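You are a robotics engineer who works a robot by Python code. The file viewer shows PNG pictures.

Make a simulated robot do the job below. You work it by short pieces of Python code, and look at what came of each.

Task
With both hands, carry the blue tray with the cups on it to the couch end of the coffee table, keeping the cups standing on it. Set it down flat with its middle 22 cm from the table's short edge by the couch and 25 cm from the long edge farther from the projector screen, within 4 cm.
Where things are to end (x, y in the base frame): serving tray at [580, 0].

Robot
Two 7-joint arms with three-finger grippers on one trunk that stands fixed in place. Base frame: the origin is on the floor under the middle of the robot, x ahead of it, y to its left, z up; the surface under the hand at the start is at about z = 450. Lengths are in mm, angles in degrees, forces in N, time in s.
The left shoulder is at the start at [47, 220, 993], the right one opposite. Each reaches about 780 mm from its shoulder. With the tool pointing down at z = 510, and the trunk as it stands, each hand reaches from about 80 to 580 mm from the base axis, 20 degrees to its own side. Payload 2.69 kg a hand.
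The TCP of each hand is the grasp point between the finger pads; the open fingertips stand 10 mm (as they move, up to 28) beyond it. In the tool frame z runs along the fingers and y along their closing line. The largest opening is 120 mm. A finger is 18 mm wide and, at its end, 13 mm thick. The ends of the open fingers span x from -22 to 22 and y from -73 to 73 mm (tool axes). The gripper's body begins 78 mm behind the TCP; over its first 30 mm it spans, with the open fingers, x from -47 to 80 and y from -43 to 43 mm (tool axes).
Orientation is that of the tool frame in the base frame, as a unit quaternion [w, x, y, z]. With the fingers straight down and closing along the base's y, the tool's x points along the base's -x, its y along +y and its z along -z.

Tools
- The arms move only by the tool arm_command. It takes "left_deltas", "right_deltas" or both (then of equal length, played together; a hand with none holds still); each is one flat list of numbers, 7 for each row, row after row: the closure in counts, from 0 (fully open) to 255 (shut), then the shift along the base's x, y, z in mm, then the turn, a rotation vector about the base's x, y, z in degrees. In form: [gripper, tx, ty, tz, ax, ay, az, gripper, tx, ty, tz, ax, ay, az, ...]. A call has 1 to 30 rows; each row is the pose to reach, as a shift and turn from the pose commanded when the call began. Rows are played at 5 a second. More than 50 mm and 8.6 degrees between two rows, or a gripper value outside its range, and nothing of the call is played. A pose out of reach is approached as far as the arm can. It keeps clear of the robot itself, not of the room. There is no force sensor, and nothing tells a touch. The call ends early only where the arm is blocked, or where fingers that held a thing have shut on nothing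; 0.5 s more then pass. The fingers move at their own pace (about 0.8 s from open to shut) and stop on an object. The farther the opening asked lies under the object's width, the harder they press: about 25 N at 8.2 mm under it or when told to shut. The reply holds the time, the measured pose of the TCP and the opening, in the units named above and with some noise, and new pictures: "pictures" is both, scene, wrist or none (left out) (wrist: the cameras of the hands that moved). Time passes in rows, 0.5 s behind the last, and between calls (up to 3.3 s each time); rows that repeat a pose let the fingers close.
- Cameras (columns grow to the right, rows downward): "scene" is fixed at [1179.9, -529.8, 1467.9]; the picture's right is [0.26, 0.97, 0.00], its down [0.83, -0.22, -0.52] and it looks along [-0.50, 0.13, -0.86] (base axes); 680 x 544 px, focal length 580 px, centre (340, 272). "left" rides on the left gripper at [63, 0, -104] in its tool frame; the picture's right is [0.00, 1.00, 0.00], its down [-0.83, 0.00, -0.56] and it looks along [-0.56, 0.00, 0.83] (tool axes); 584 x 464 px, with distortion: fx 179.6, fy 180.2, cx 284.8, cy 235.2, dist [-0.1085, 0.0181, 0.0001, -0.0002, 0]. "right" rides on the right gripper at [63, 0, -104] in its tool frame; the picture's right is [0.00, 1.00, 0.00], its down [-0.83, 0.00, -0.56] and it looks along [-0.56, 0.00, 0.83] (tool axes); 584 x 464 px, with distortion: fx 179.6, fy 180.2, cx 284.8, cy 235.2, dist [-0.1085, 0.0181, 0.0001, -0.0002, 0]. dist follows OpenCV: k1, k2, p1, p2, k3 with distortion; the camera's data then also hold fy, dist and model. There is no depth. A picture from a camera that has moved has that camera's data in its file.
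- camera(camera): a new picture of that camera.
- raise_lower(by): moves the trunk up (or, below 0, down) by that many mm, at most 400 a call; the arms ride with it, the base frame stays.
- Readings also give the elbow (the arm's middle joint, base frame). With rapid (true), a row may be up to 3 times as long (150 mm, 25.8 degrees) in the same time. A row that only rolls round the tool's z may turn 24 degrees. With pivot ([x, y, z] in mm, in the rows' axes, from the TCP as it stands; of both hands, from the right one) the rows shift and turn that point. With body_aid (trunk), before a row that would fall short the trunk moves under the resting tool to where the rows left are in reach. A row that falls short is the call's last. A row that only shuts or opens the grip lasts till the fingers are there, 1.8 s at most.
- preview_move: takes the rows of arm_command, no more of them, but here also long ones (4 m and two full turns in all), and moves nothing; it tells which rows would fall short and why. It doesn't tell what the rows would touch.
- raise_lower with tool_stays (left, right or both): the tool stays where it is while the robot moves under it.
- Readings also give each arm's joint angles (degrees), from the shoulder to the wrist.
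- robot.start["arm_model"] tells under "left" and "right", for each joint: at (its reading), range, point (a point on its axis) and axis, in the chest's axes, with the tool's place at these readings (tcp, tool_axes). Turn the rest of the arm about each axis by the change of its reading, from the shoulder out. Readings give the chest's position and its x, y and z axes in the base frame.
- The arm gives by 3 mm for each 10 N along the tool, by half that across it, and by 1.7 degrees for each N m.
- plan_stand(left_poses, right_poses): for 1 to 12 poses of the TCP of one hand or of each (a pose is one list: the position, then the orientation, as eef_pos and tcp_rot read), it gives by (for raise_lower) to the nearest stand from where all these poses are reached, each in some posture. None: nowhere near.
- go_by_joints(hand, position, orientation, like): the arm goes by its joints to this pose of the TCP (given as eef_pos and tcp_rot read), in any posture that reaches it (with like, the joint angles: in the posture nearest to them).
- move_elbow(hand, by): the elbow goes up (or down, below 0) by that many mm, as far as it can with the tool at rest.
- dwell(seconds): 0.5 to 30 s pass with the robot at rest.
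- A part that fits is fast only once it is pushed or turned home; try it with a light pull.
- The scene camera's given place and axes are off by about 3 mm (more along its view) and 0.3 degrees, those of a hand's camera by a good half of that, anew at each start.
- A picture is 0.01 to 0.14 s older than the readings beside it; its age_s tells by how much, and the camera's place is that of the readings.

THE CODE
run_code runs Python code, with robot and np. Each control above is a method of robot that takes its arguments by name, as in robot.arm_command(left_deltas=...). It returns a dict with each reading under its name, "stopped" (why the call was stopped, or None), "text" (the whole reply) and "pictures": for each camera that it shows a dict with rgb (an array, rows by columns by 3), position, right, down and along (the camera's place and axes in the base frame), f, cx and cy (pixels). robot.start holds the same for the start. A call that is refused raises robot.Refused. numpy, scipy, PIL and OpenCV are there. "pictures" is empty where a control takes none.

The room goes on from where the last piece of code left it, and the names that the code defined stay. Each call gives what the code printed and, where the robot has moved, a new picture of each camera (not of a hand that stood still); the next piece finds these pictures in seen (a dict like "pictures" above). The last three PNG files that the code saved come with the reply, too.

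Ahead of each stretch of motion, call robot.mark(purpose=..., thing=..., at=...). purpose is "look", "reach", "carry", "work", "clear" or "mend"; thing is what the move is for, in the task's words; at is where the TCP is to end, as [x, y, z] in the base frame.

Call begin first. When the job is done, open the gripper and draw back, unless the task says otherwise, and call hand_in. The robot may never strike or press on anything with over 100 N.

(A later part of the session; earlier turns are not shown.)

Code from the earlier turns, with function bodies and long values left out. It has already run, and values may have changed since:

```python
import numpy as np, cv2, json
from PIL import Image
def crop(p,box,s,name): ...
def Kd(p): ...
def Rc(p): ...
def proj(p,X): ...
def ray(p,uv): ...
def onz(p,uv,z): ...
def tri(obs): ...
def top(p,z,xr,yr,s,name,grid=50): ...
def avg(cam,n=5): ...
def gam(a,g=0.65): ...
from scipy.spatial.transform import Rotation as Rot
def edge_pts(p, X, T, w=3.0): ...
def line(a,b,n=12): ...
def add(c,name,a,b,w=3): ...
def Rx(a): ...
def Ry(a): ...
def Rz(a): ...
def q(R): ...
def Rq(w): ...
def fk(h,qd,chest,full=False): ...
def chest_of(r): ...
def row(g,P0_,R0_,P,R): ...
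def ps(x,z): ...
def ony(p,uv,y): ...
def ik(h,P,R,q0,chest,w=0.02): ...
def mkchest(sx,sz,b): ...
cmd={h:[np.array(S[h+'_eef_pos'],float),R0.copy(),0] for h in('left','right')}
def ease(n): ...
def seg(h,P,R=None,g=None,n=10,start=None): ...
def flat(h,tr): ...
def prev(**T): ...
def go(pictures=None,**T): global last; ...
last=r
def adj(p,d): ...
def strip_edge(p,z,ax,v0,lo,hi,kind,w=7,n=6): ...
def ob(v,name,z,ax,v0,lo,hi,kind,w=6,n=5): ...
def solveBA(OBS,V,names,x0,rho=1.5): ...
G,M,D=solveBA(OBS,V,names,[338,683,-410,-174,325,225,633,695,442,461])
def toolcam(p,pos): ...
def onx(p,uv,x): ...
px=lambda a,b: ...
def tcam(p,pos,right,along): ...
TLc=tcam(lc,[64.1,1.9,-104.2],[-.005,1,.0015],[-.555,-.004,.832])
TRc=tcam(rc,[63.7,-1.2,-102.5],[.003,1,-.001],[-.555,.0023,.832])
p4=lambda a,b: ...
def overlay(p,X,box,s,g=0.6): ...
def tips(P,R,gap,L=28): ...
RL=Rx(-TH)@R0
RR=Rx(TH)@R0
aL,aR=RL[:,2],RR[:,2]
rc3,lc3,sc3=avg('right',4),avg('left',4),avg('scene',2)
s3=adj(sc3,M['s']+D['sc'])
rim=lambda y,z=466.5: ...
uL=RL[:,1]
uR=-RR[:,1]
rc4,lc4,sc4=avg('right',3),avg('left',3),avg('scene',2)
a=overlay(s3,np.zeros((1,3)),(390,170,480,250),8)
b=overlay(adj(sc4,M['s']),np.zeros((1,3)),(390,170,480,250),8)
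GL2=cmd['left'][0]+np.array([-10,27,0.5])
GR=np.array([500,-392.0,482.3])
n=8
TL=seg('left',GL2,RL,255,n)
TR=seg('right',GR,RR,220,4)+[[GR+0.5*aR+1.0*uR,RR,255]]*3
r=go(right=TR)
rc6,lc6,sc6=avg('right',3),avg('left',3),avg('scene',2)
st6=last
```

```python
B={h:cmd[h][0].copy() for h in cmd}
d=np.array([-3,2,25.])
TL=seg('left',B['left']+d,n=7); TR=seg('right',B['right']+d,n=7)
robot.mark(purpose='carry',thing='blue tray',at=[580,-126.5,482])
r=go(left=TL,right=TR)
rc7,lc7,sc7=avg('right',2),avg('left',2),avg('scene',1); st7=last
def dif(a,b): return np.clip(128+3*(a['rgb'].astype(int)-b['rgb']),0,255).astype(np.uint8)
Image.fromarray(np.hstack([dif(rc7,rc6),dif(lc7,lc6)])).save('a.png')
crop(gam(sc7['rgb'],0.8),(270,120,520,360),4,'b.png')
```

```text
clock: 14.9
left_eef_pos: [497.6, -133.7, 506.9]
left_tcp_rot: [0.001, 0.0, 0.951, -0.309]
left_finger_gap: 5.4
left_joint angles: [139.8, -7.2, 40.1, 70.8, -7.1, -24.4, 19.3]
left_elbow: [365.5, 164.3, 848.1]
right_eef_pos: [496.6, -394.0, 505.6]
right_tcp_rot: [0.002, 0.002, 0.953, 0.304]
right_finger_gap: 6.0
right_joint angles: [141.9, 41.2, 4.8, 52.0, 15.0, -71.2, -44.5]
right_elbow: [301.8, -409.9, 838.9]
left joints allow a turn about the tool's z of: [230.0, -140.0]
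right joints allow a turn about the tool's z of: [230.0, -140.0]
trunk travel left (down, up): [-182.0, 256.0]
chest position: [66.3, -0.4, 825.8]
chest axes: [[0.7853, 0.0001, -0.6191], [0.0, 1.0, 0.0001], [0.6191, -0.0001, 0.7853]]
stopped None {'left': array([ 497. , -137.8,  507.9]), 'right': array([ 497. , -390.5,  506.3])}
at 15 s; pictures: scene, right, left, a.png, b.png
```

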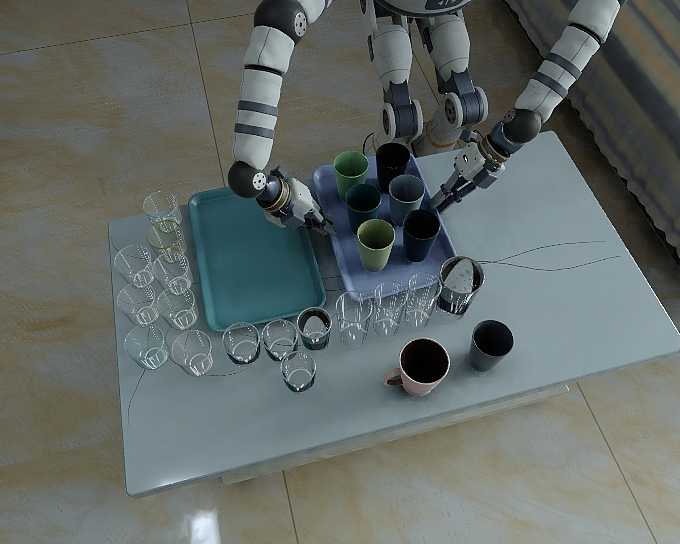

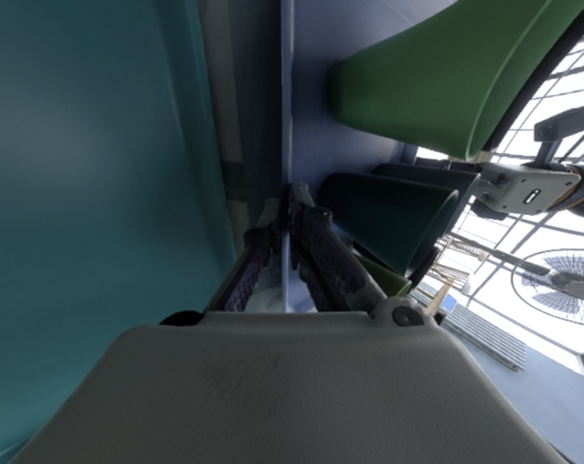

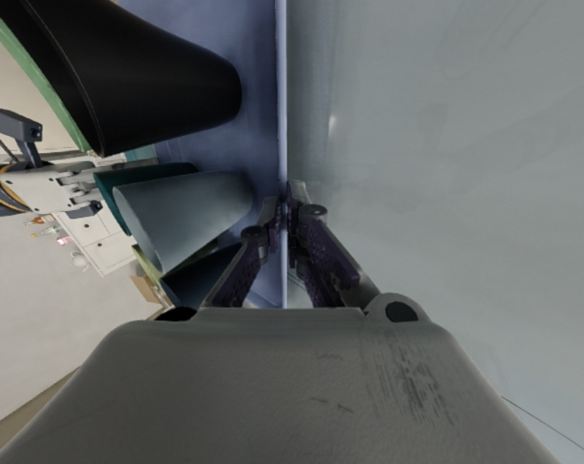

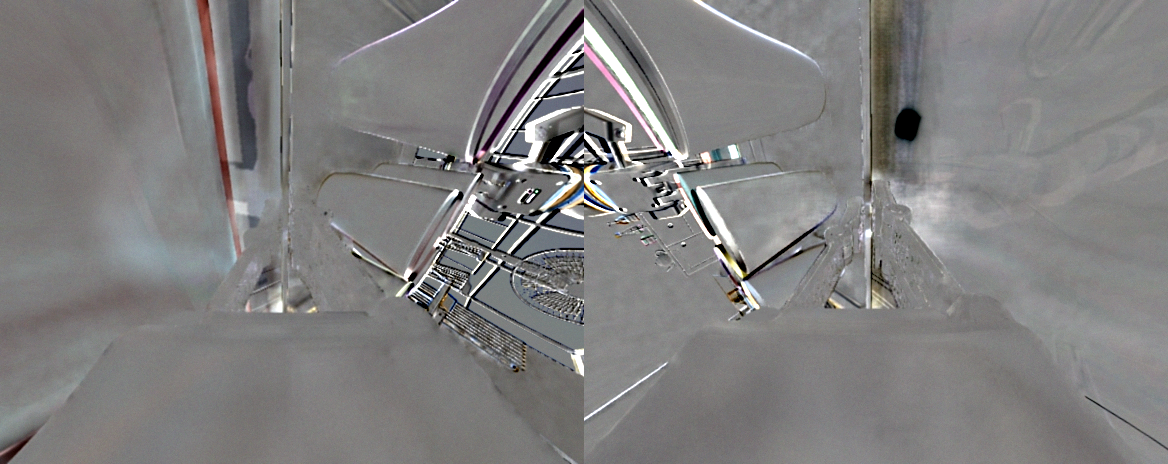

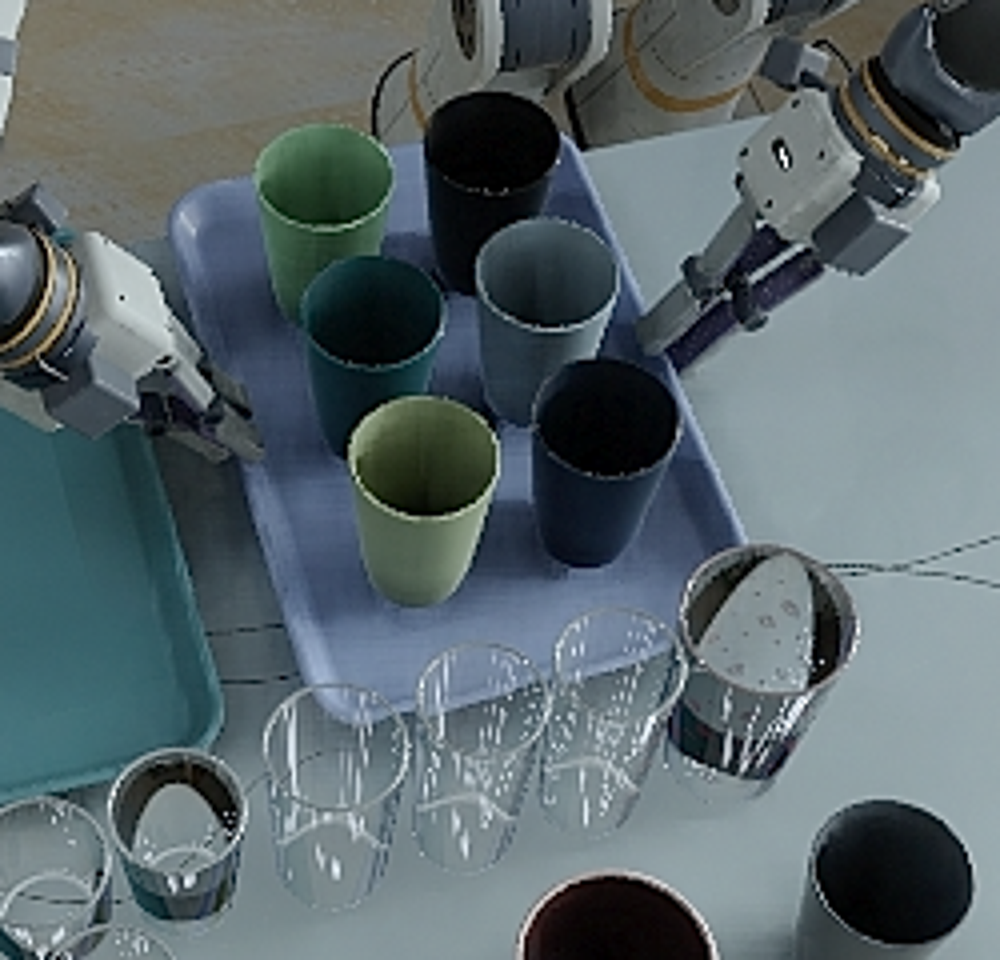

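```python
for st,l_,r_ in((st6,lc6,rc6),(st7,lc7,rc7)):
    for h,p,T in(('left',l_,TLc),('right',r_,TRc)):
        Pf,Rf=fk(h,st[h+'_joint angles'],chest_of(st)); Rt=Rc(p).T@Rc(T)
        print(h,'fk',Pf.round(1),'tilt',np.degrees(np.arctan2(abs(Rf[1,2]),-Rf[2,2])).round(2),'cam',(p['position']-Rt@T['position']).round(1),np.degrees(np.arctan2(abs(Rt[1,2]),-Rt[2,2])).round(2))
def ov(p,box,s,g=0.55): return np.array(Image.fromarray(gam(p['rgb'],g)).crop(box).resize(((box[2]-box[0])*s,(box[3]-box[1])*s),Image.BICUBIC))
Image.fromarray(np.vstack([np.hstack([ov(p,(400,160,490,240),7,.7) for p in(sc6,sc7)]),np.hstack([ov(p,(280,185,370,265),7,.7) for p in(sc6,sc7)])])).save('a.png')
Image.fromarray(np.hstack([ov(p,(230,150,340,310),6) for p in(lc6,lc7)])).save('b.png')
Image.fromarray(np.hstack([ov(p,(230,150,340,310),6) for p in(rc6,rc7)])).save('c.png')
```

```text
left fk [ 500.5 -139.9  482.6] tilt 36.56 cam [ 500.  -139.8  482.2] 36.36
right fk [ 500.9 -391.8  482.7] tilt 36.12 cam [ 500.2 -393.4  484. ] 36.03
left fk [ 497.2 -134.6  506.6] tilt 35.87 cam [ 498.  -133.4  506.4] 35.73
right fk [ 497.7 -394.5  506. ] tilt 35.39 cam [ 497.1 -394.8  506.6] 35.37
at 15 s; pictures: a.png, b.png, c.png
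```

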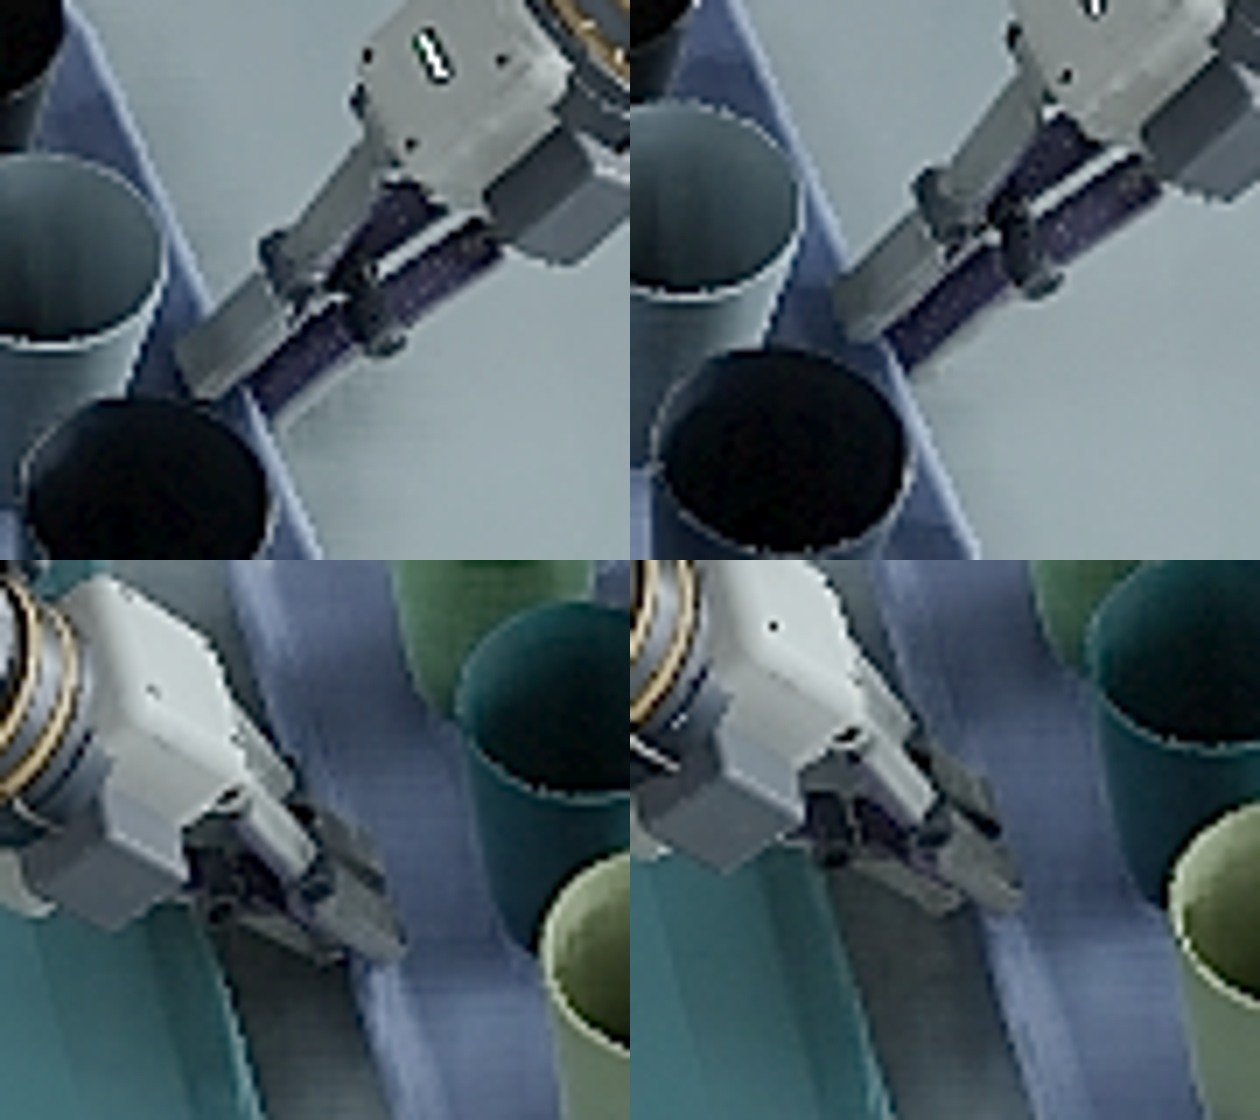

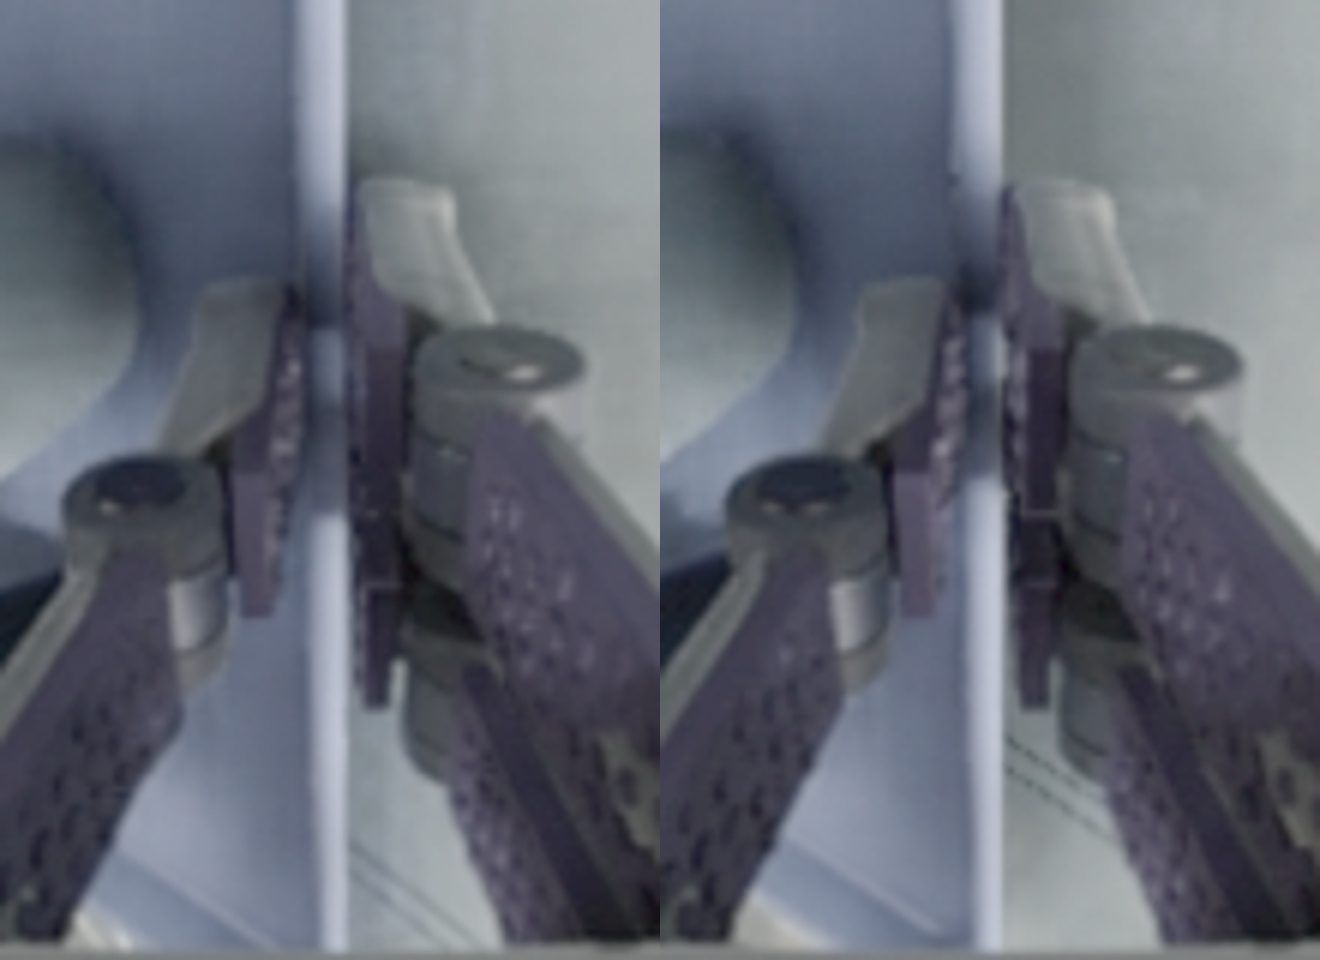

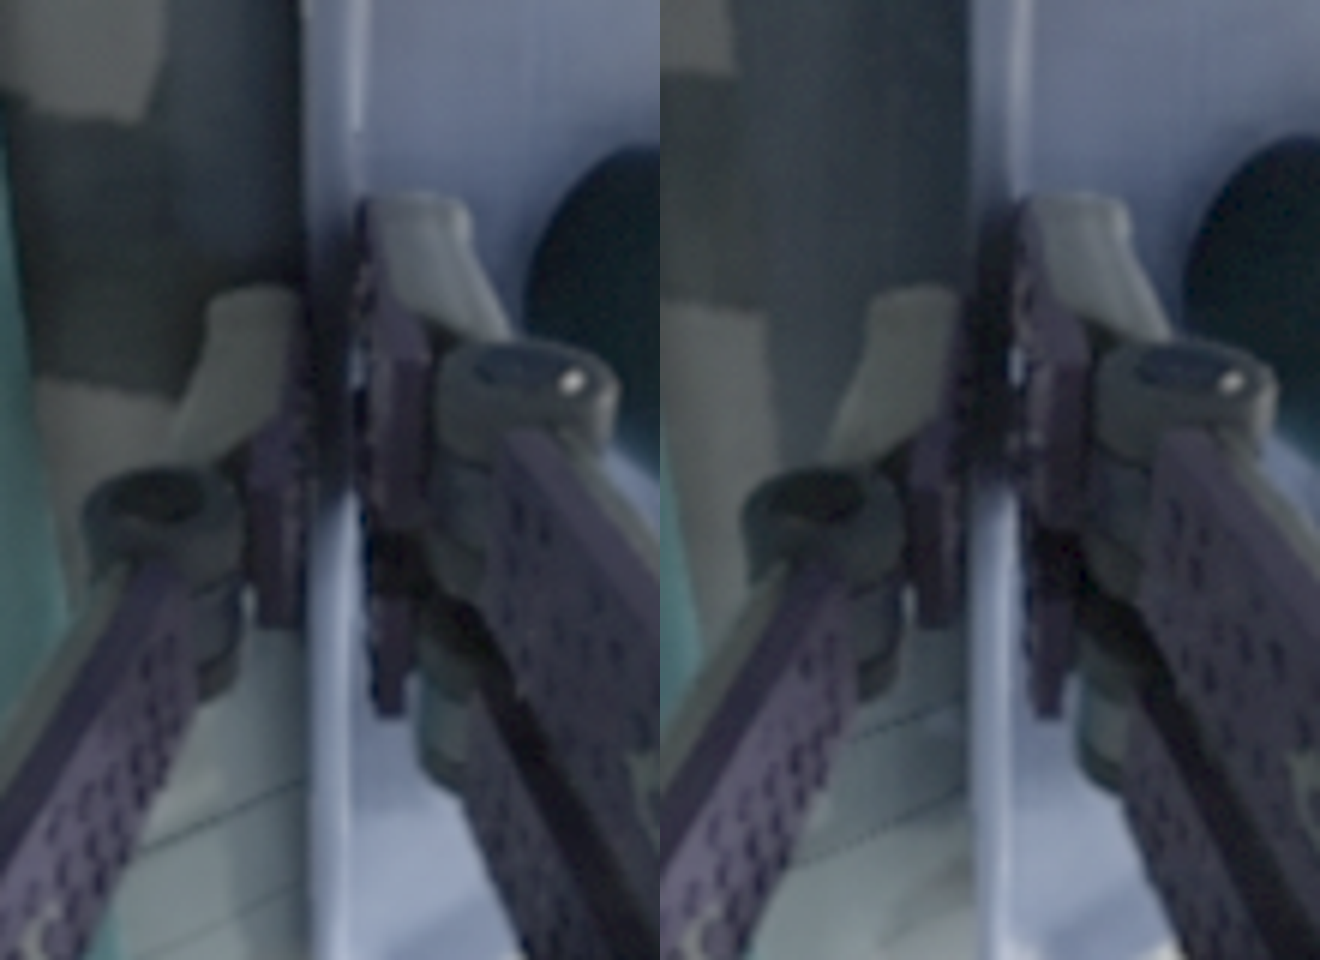

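```python
d=np.array([0,8,-25.])
TL=seg('left',cmd['left'][0]+d,n=7); TR=seg('right',cmd['right'][0]+d,n=7)
robot.mark(purpose='mend',thing='blue tray',at=TR[-1][0].tolist())
r=go(left=TL,right=TR)
rc8,lc8,sc8=avg('right',2),avg('left',2),avg('scene',1); st8=last
def report(st,l_,r_):
    for h,p,T in(('left',l_,TLc),('right',r_,TRc)):
        Pf,Rf=fk(h,st[h+'_joint angles'],chest_of(st)); Rt=Rc(p).T@Rc(T); Pc=p['position']-Rt@T['position']
        m=(Pf+Pc+np.array(st[h+'_eef_pos']))/3
        print(h,'mean',m.round(1),'err',(m-cmd[h][0]).round(1),'fk err',(Pf-cmd[h][0]).round(1),'rot err',Rot.from_matrix(Rf@cmd[h][1].T).as_rotvec(degrees=True).round(2),'gap',st[h+'_finger_gap'])
report(st8,lc8,rc8)
Image.fromarray(np.hstack([dif(rc8,rc6),dif(lc8,lc6)])).save('a.png')
Image.fromarray(np.vstack([np.hstack([ov(p,(400,160,490,240),5,.7) for p in(sc6,sc7,sc8)]),np.hstack([ov(p,(280,185,370,265),5,.7) for p in(sc6,sc7,sc8)])])).save('b.png')
```

```text
clock: 16.5
left_eef_pos: [495.7, -127.1, 487.2]
left_tcp_rot: [0.002, 0.0, 0.95, -0.312]
left_finger_gap: 5.4
left_joint angles: [136.3, -6.2, 40.0, 69.4, -7.7, -23.6, 17.0]
left_elbow: [366.0, 173.4, 833.7]
right_eef_pos: [496.5, -388.6, 485.6]
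right_tcp_rot: [0.002, 0.001, 0.952, 0.306]
right_finger_gap: 6.0
right_joint angles: [137.8, 40.5, 6.6, 50.2, 16.2, -70.3, -45.2]
right_elbow: [310.0, -406.5, 823.6]
left joints allow a turn about the tool's z of: [220.0, -140.0]
right joints allow a turn about the tool's z of: [230.0, -140.0]
trunk travel left (down, up): [-182.0, 256.0]
chest position: [66.0, 0.2, 825.7]
chest axes: [[0.7865, -0.0002, -0.6176], [0.0, 1.0, -0.0003], [0.6176, 0.0002, 0.7865]]
stopped None {'left': array([ 497. , -129.8,  482.9]), 'right': array([ 497. , -382.5,  481.3])}
left mean [ 497.1 -127.5  486.9] err [0.1 2.4 4. ] fk err [1.5 2.8 3.6] rot err [-0.26 -0.06  0.  ] gap 5.4
right mean [ 497.2 -387.9  487.1] err [ 0.2 -5.4  5.8] fk err [ 1.3 -5.3  5.4] rot err [-0.38 -0.18 -0.18] gap 6.0
at 17 s; pictures: scene, right, left, a.png, b.png
```

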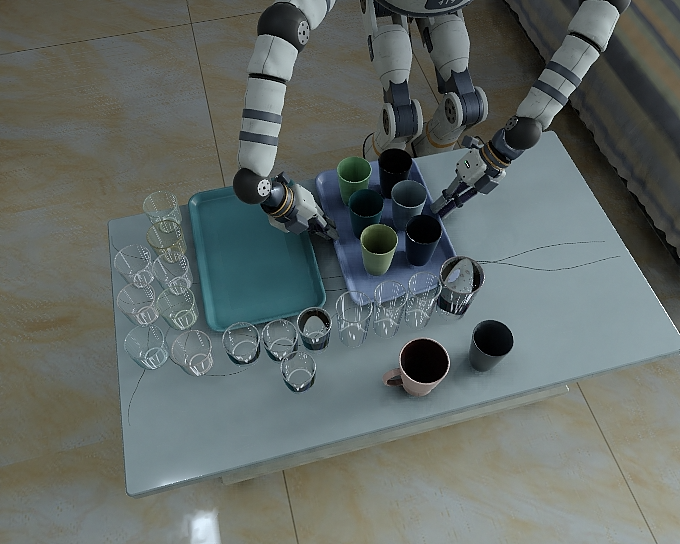

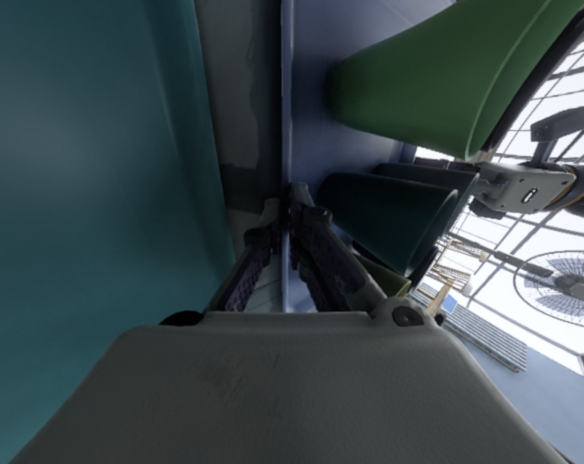

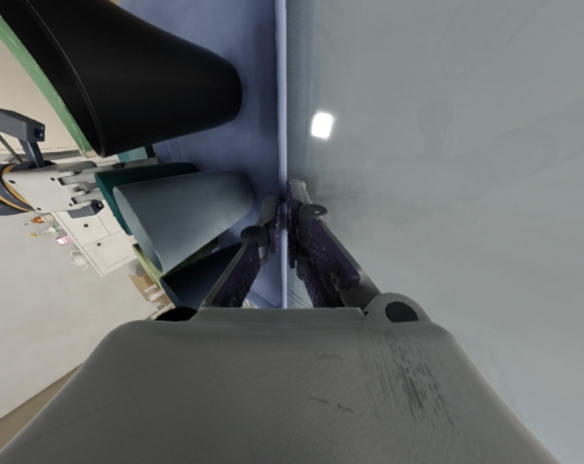

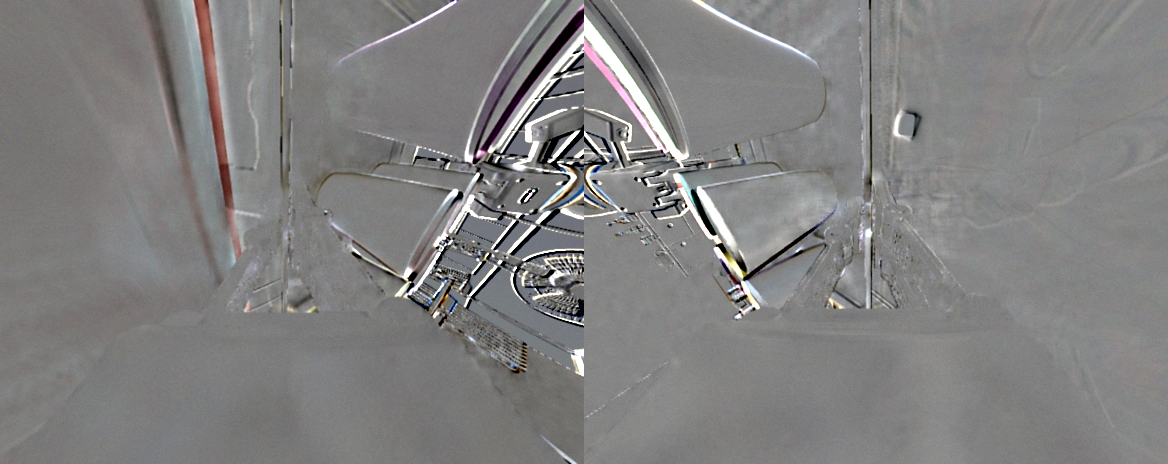

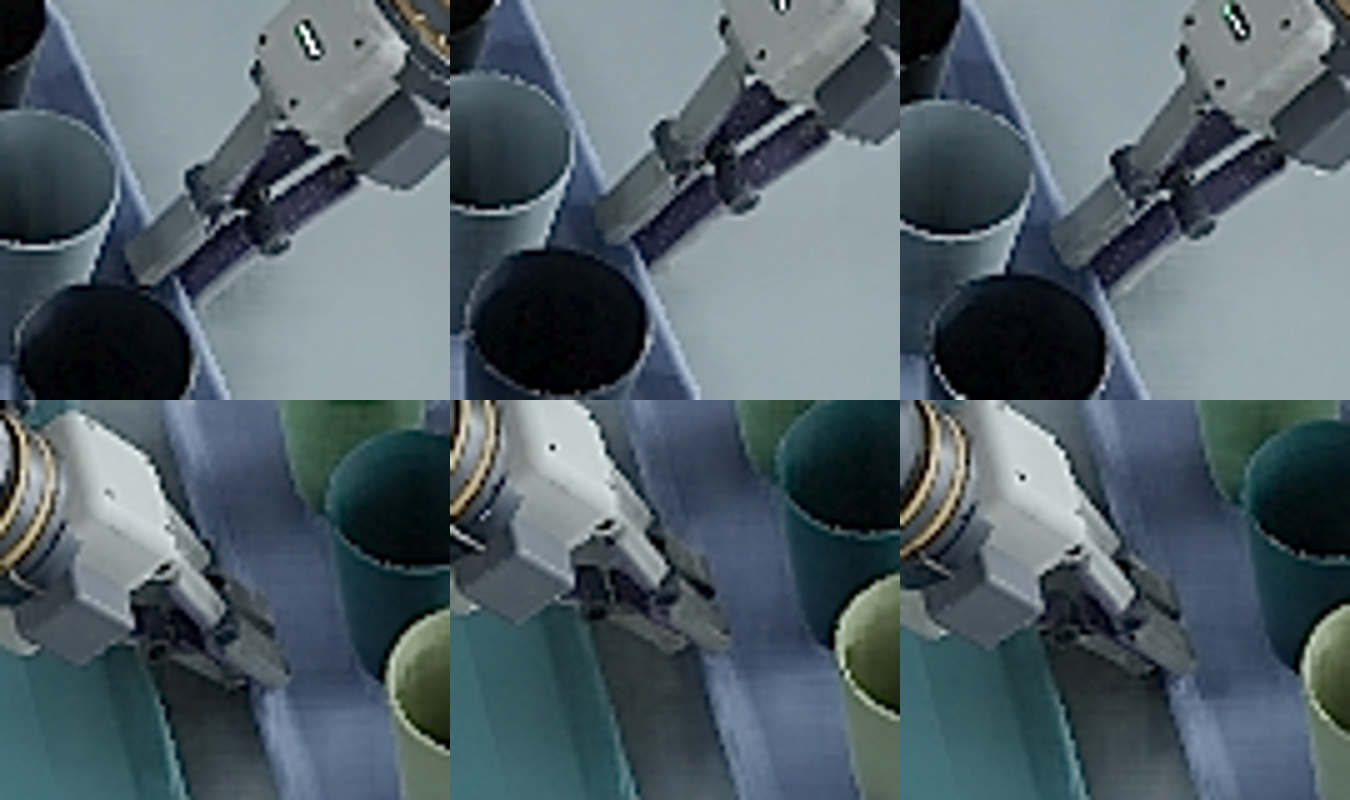

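```python
yc=-257.9
NL=np.array([497,yc+126.15,482.5])+3.5*aL; NR=np.array([497,yc-126.15,482.2])+3.5*aR
T={}
for h,N,u,R in(('left',NL,uL,RL),('right',NR,uR,RR)):
    first=[cmd[h][0].copy(),R,226]
    T[h]=[first]+seg(h,N-2.0*u,R,226,3,start=first)
robot.mark(purpose='mend',thing='blue tray',at=NR.tolist())
r=go(**T)
rc9,lc9=avg('right',2),avg('left',2); st9=last; report(st9,lc9,rc9)
Image.fromarray(np.hstack([ov(p,(230,130,340,310),6) for p in(rc9,lc9)])).save('a.png')
```

```text
clock: 18.1
left_eef_pos: [497.1, -134.1, 480.8]
left_tcp_rot: [-0.001, 0.001, 0.951, -0.308]
left_finger_gap: 13.8
left_joint angles: [135.5, -7.8, 39.7, 67.6, -7.6, -23.9, 17.5]
left_elbow: [365.9, 164.4, 825.4]
right_eef_pos: [498.2, -381.2, 481.8]
right_tcp_rot: [0.004, 0.0, 0.951, 0.308]
right_finger_gap: 14.1
right_joint angles: [137.8, 40.3, 7.0, 51.6, 16.4, -69.0, -45.5]
right_elbow: [307.1, -407.8, 824.7]
left joints allow a turn about the tool's z of: [220.0, -130.0]
right joints allow a turn about the tool's z of: [230.0, -140.0]
trunk travel left (down, up): [-182.0, 256.0]
chest position: [65.1, -0.2, 824.9]
chest axes: [[0.7858, 0.0, -0.6185], [0.0, 1.0, -0.0001], [0.6185, 0.0001, 0.7858]]
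stopped None {'left': array([ 497. , -135.4,  480.8]), 'right': array([ 497. , -380.4,  480.5])}
left mean [ 497.3 -134.4  481.3] err [0.3 1.  0.5] fk err [-0.7  0.5  0.2] rot err [-0.01 -0.01 -0.12] gap 13.8
right mean [ 497.  -381.5  482.2] err [-0.  -1.2  1.7] fk err [-0.1 -0.7  0.9] rot err [-0.04 -0.29 -0.04] gap 14.1
at 18 s; pictures: scene, right, left, a.png
```

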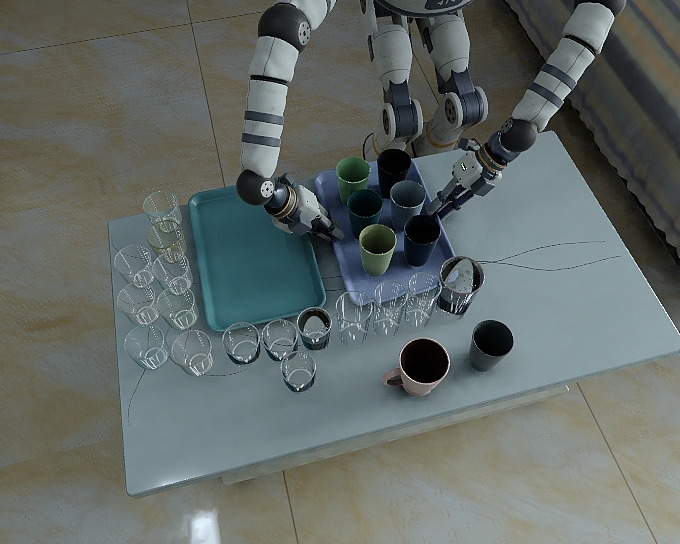

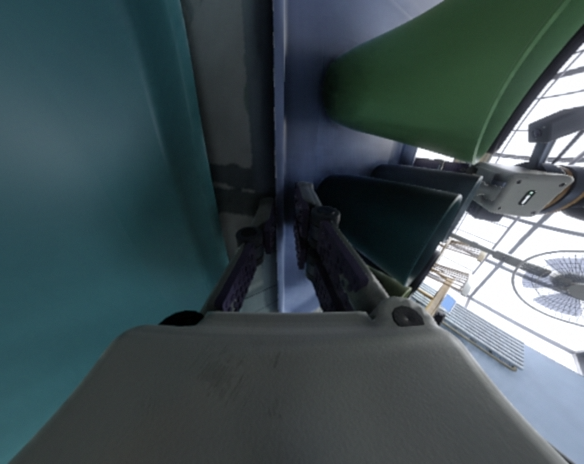

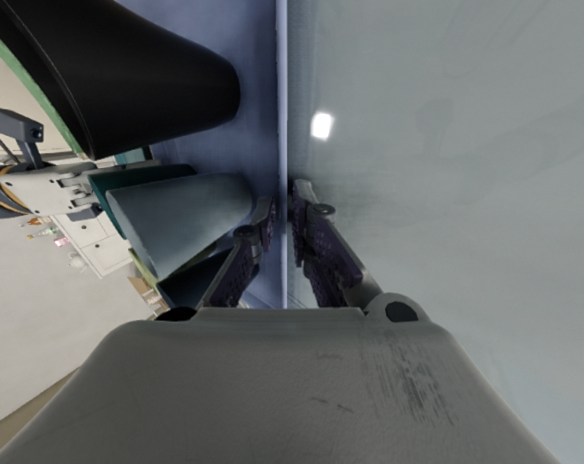

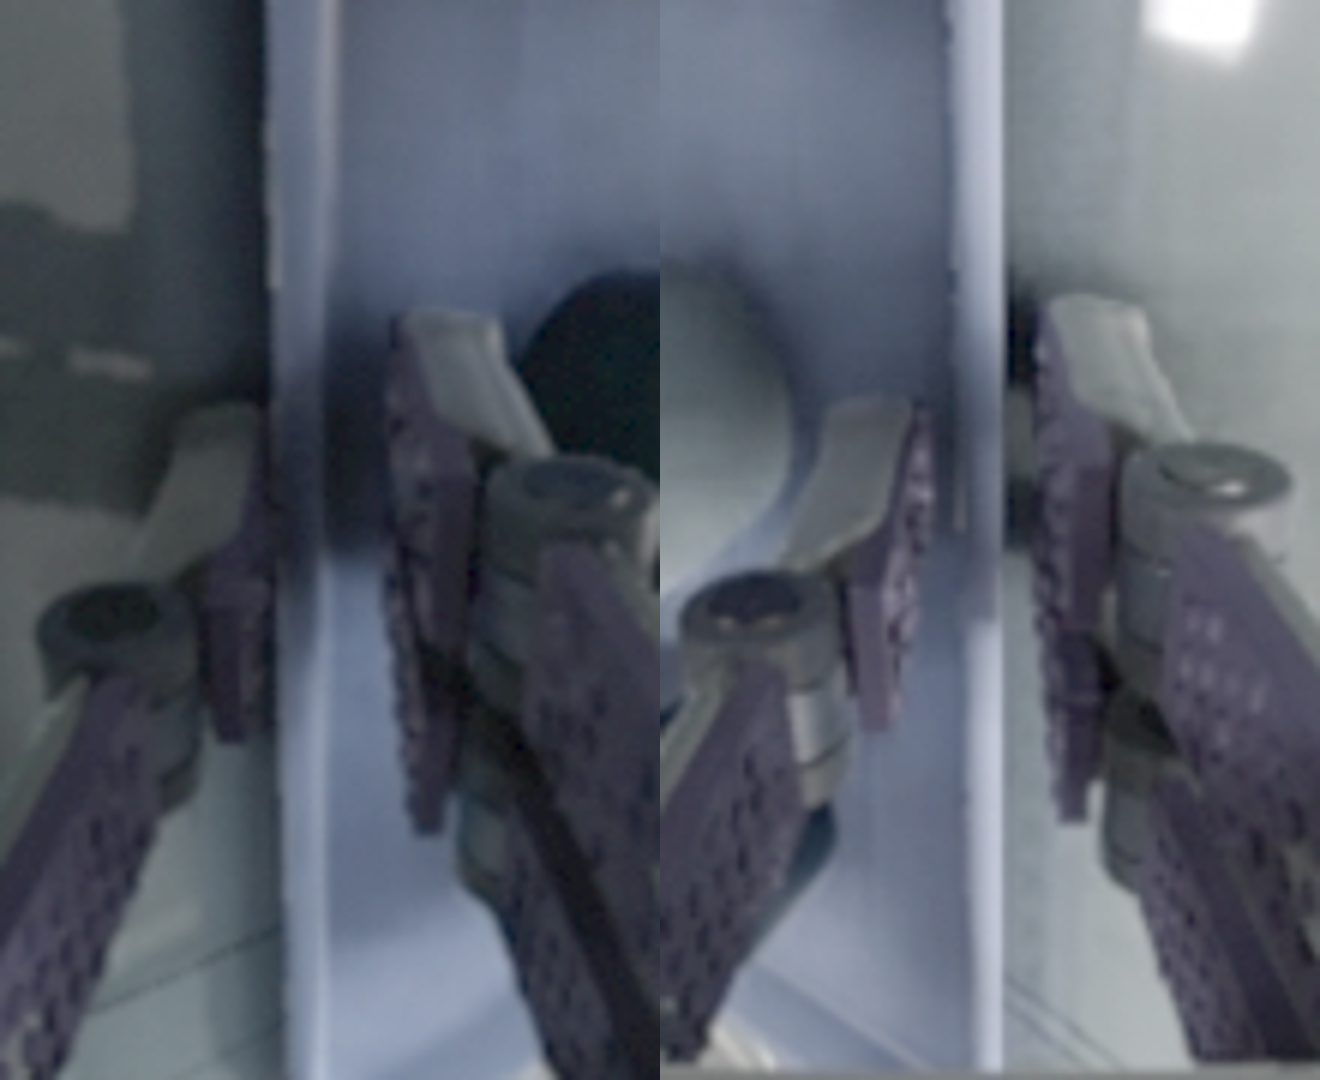

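```python
NL=np.array([497,-136.6,478.6]); NR=np.array([497,-383.6,478.2])
T={}
for h,N,R in(('left',NL,RL),('right',NR,RR)):
    T[h]=[[p,R,236] for p,_,_ in seg(h,N,R,236,3)]+[[N,R,255]]*2
robot.mark(purpose='mend',thing='blue tray',at=NR.tolist())
r=go(**T)
rc10,lc10,sc10=avg('right',2),avg('left',2),avg('scene',1); st10=last; report(st10,lc10,rc10)
Image.fromarray(np.hstack([ov(p,(230,130,340,310),6) for p in(rc10,lc10)])).save('a.png')
Image.fromarray(np.vstack([np.hstack([ov(p,(400,160,490,240),5,.7) for p in(sc6,sc8,sc10)]),np.hstack([ov(p,(280,185,370,265),5,.7) for p in(sc6,sc8,sc10)])])).save('b.png')
```

```text
clock: 20.2
left_eef_pos: [496.5, -135.2, 478.9]
left_tcp_rot: [0.0, 0.001, 0.95, -0.312]
left_finger_gap: 6.0
left_joint angles: [134.8, -7.6, 39.9, 67.3, -7.7, -23.7, 17.0]
left_elbow: [369.7, 164.6, 823.7]
right_eef_pos: [497.4, -384.5, 478.8]
right_tcp_rot: [0.0, 0.001, 0.95, 0.313]
right_finger_gap: 6.3
right_joint angles: [136.3, 40.4, 7.5, 49.6, 16.8, -70.4, -45.6]
right_elbow: [309.2, -409.0, 817.5]
left joints allow a turn about the tool's z of: [220.0, -130.0]
right joints allow a turn about the tool's z of: [230.0, -140.0]
trunk travel left (down, up): [-182.0, 256.0]
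chest position: [65.2, -0.1, 824.8]
chest axes: [[0.7857, -0.0001, -0.6186], [0.0, 1.0, -0.0002], [0.6186, 0.0002, 0.7857]]
stopped None {'left': array([ 497. , -136.6,  478.6]), 'right': array([ 497. , -383.6,  478.2])}
left mean [ 496.8 -135.5  478.9] err [-0.2  1.1  0.3] fk err [-0.6  1.8 -0.7] rot err [-0.31 -0.02 -0.12] gap 6.0
right mean [ 497.  -384.2  479.7] err [ 0.  -0.6  1.5] fk err [-0.6 -0.3  0.9] rot err [ 0.38 -0.02 -0.14] gap 6.3
at 20 s; pictures: scene, right, left, a.png, b.png
```

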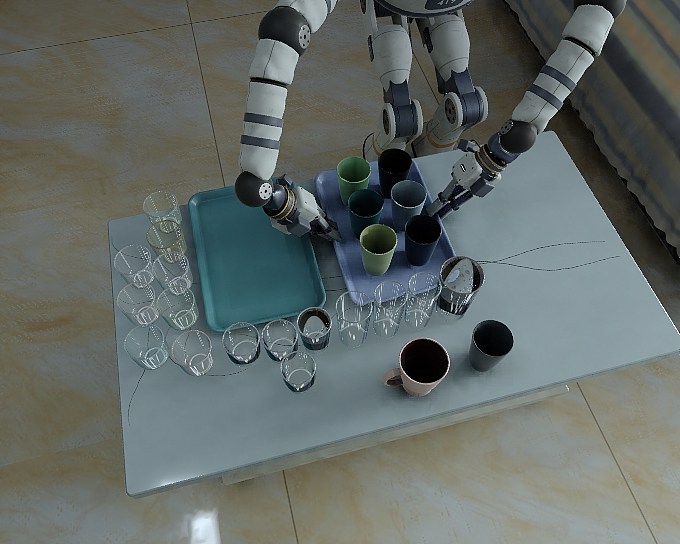

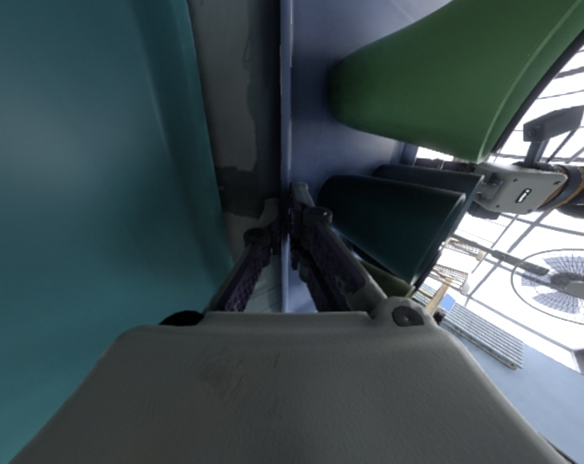

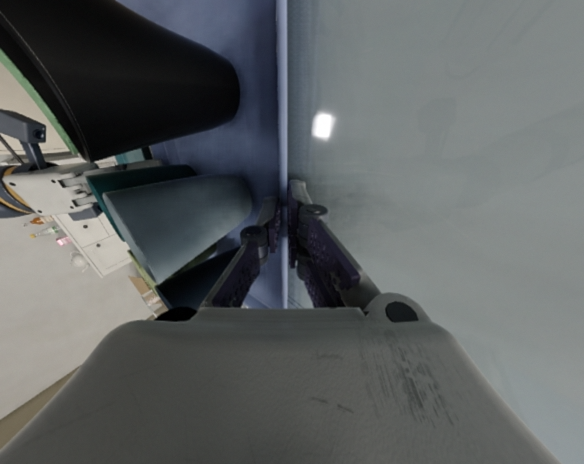

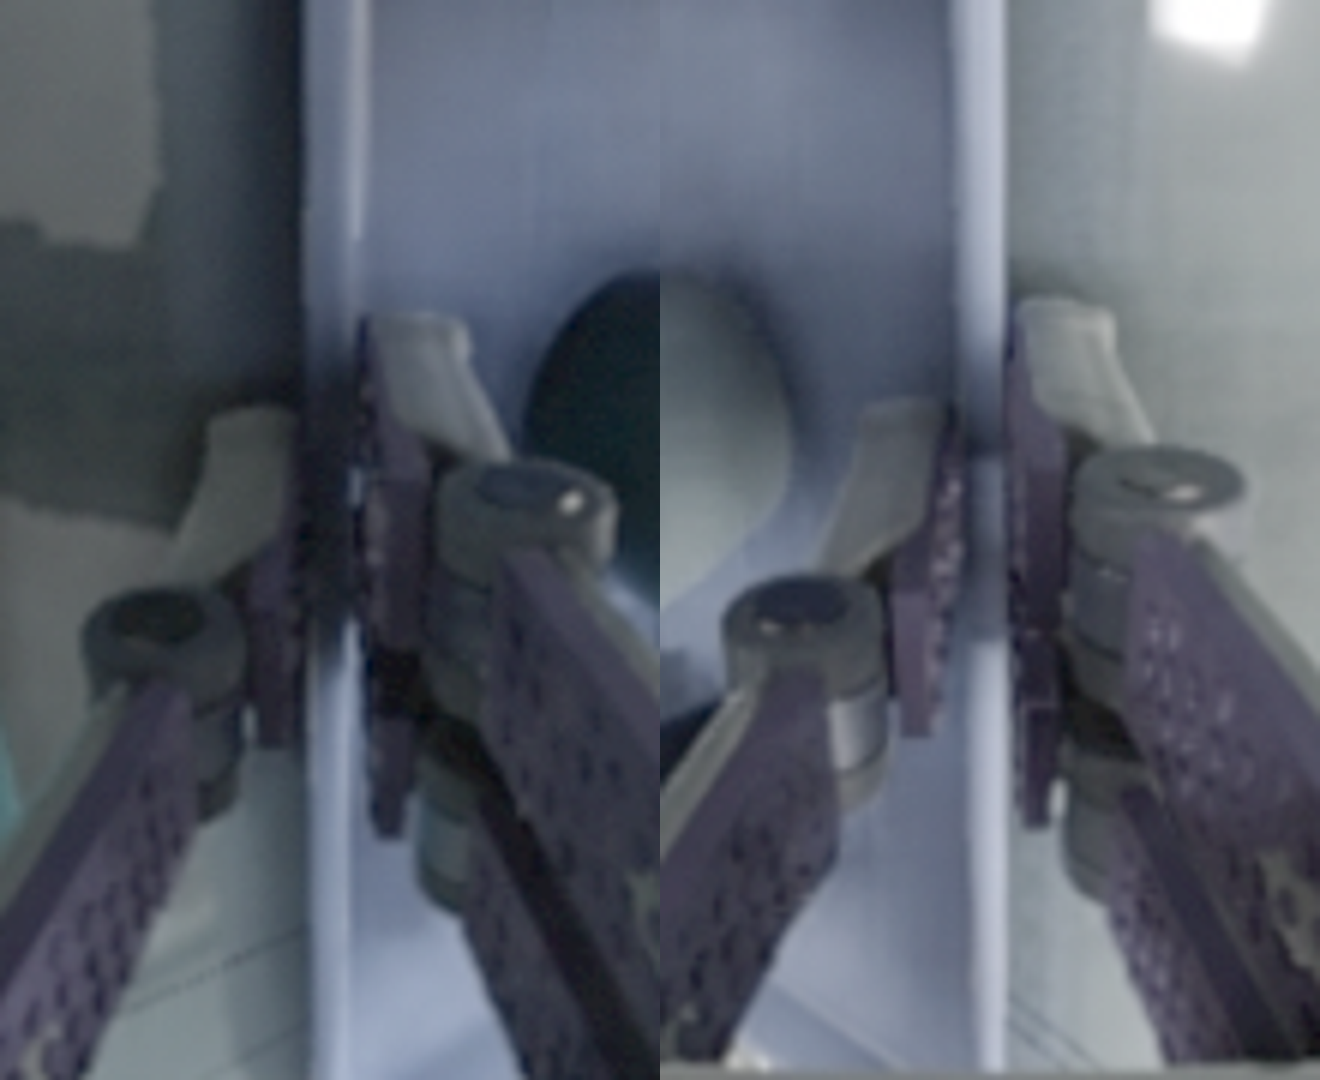

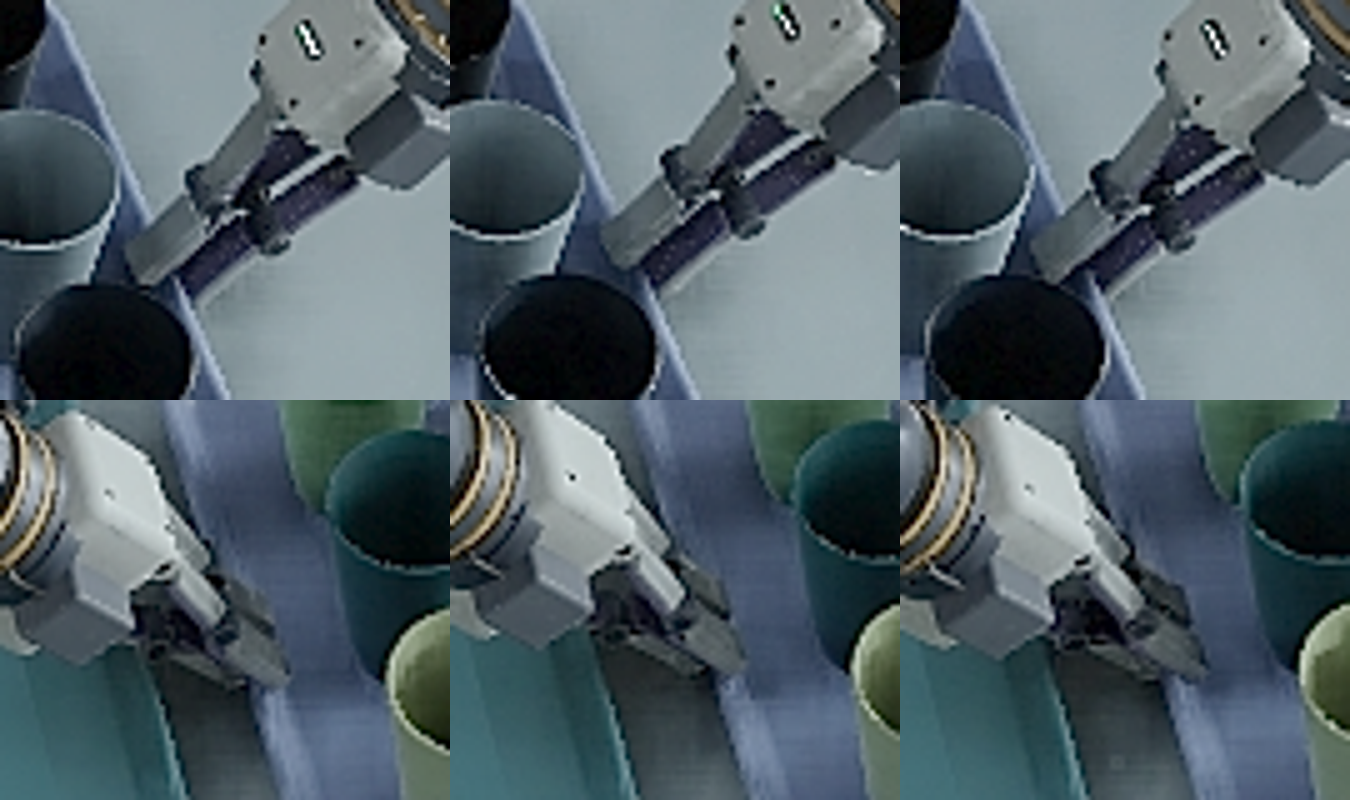

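```python
T={}
n=10; e=ease(n); pre=np.clip(np.arange(1,n+1)/2.5,0,1)
for h,s in(('left',-1),('right',1)):
    T[h]=[[cmd[h][0]+np.array([0,s*2.7*pre[i],22*e[i]**1.3]),cmd[h][1],255] for i in range(n)]
robot.mark(purpose='carry',thing='blue tray',at=[580,-124.5,479])
r=go(**T)
rc11,lc11,sc11=avg('right',2),avg('left',2),avg('scene',1); st11=last; report(st11,lc11,rc11)
Image.fromarray(np.hstack([dif(rc11,rc10),dif(lc11,lc10)])).save('a.png')
Image.fromarray(np.vstack([np.hstack([ov(p,(400,160,490,240),5,.7) for p in(sc7,sc10,sc11)]),np.hstack([ov(p,(280,185,370,265),5,.7) for p in(sc7,sc10,sc11)])])).save('b.png')
```

```text
clock: 22.5
left_eef_pos: [495.8, -135.3, 498.1]
left_tcp_rot: [-0.001, 0.001, 0.951, -0.309]
left_finger_gap: 6.0
left_joint angles: [138.2, -7.6, 40.0, 69.5, -7.1, -24.3, 18.6]
left_elbow: [367.5, 164.8, 841.0]
right_eef_pos: [497.1, -383.8, 498.3]
right_tcp_rot: [0.001, 0.001, 0.951, 0.309]
right_finger_gap: 6.3
right_joint angles: [141.4, 40.8, 5.5, 53.5, 15.2, -69.7, -44.3]
right_elbow: [303.0, -407.1, 833.2]
left joints allow a turn about the tool's z of: [220.0, -130.0]
right joints allow a turn about the tool's z of: [230.0, -140.0]
trunk travel left (down, up): [-182.0, 256.0]
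chest position: [65.6, -0.4, 824.8]
chest axes: [[0.7854, 0.0001, -0.619], [0.0, 1.0, 0.0002], [0.619, -0.0001, 0.7854]]
stopped None {'left': array([ 497. , -139.3,  500.6]), 'right': array([ 497. , -380.9,  500.2])}
left mean [ 496.3 -136.2  497.5] err [-0.7  3.1 -3.1] fk err [-0.9  3.  -3.7] rot err [-0.01  0.08 -0.14] gap 6.0
right mean [ 496.6 -384.7  498.5] err [-0.4 -3.8 -1.7] fk err [-0.7 -3.8 -2.3] rot err [-0.18  0.05 -0.19] gap 6.3
at 23 s; pictures: scene, right, left, a.png, b.png
```

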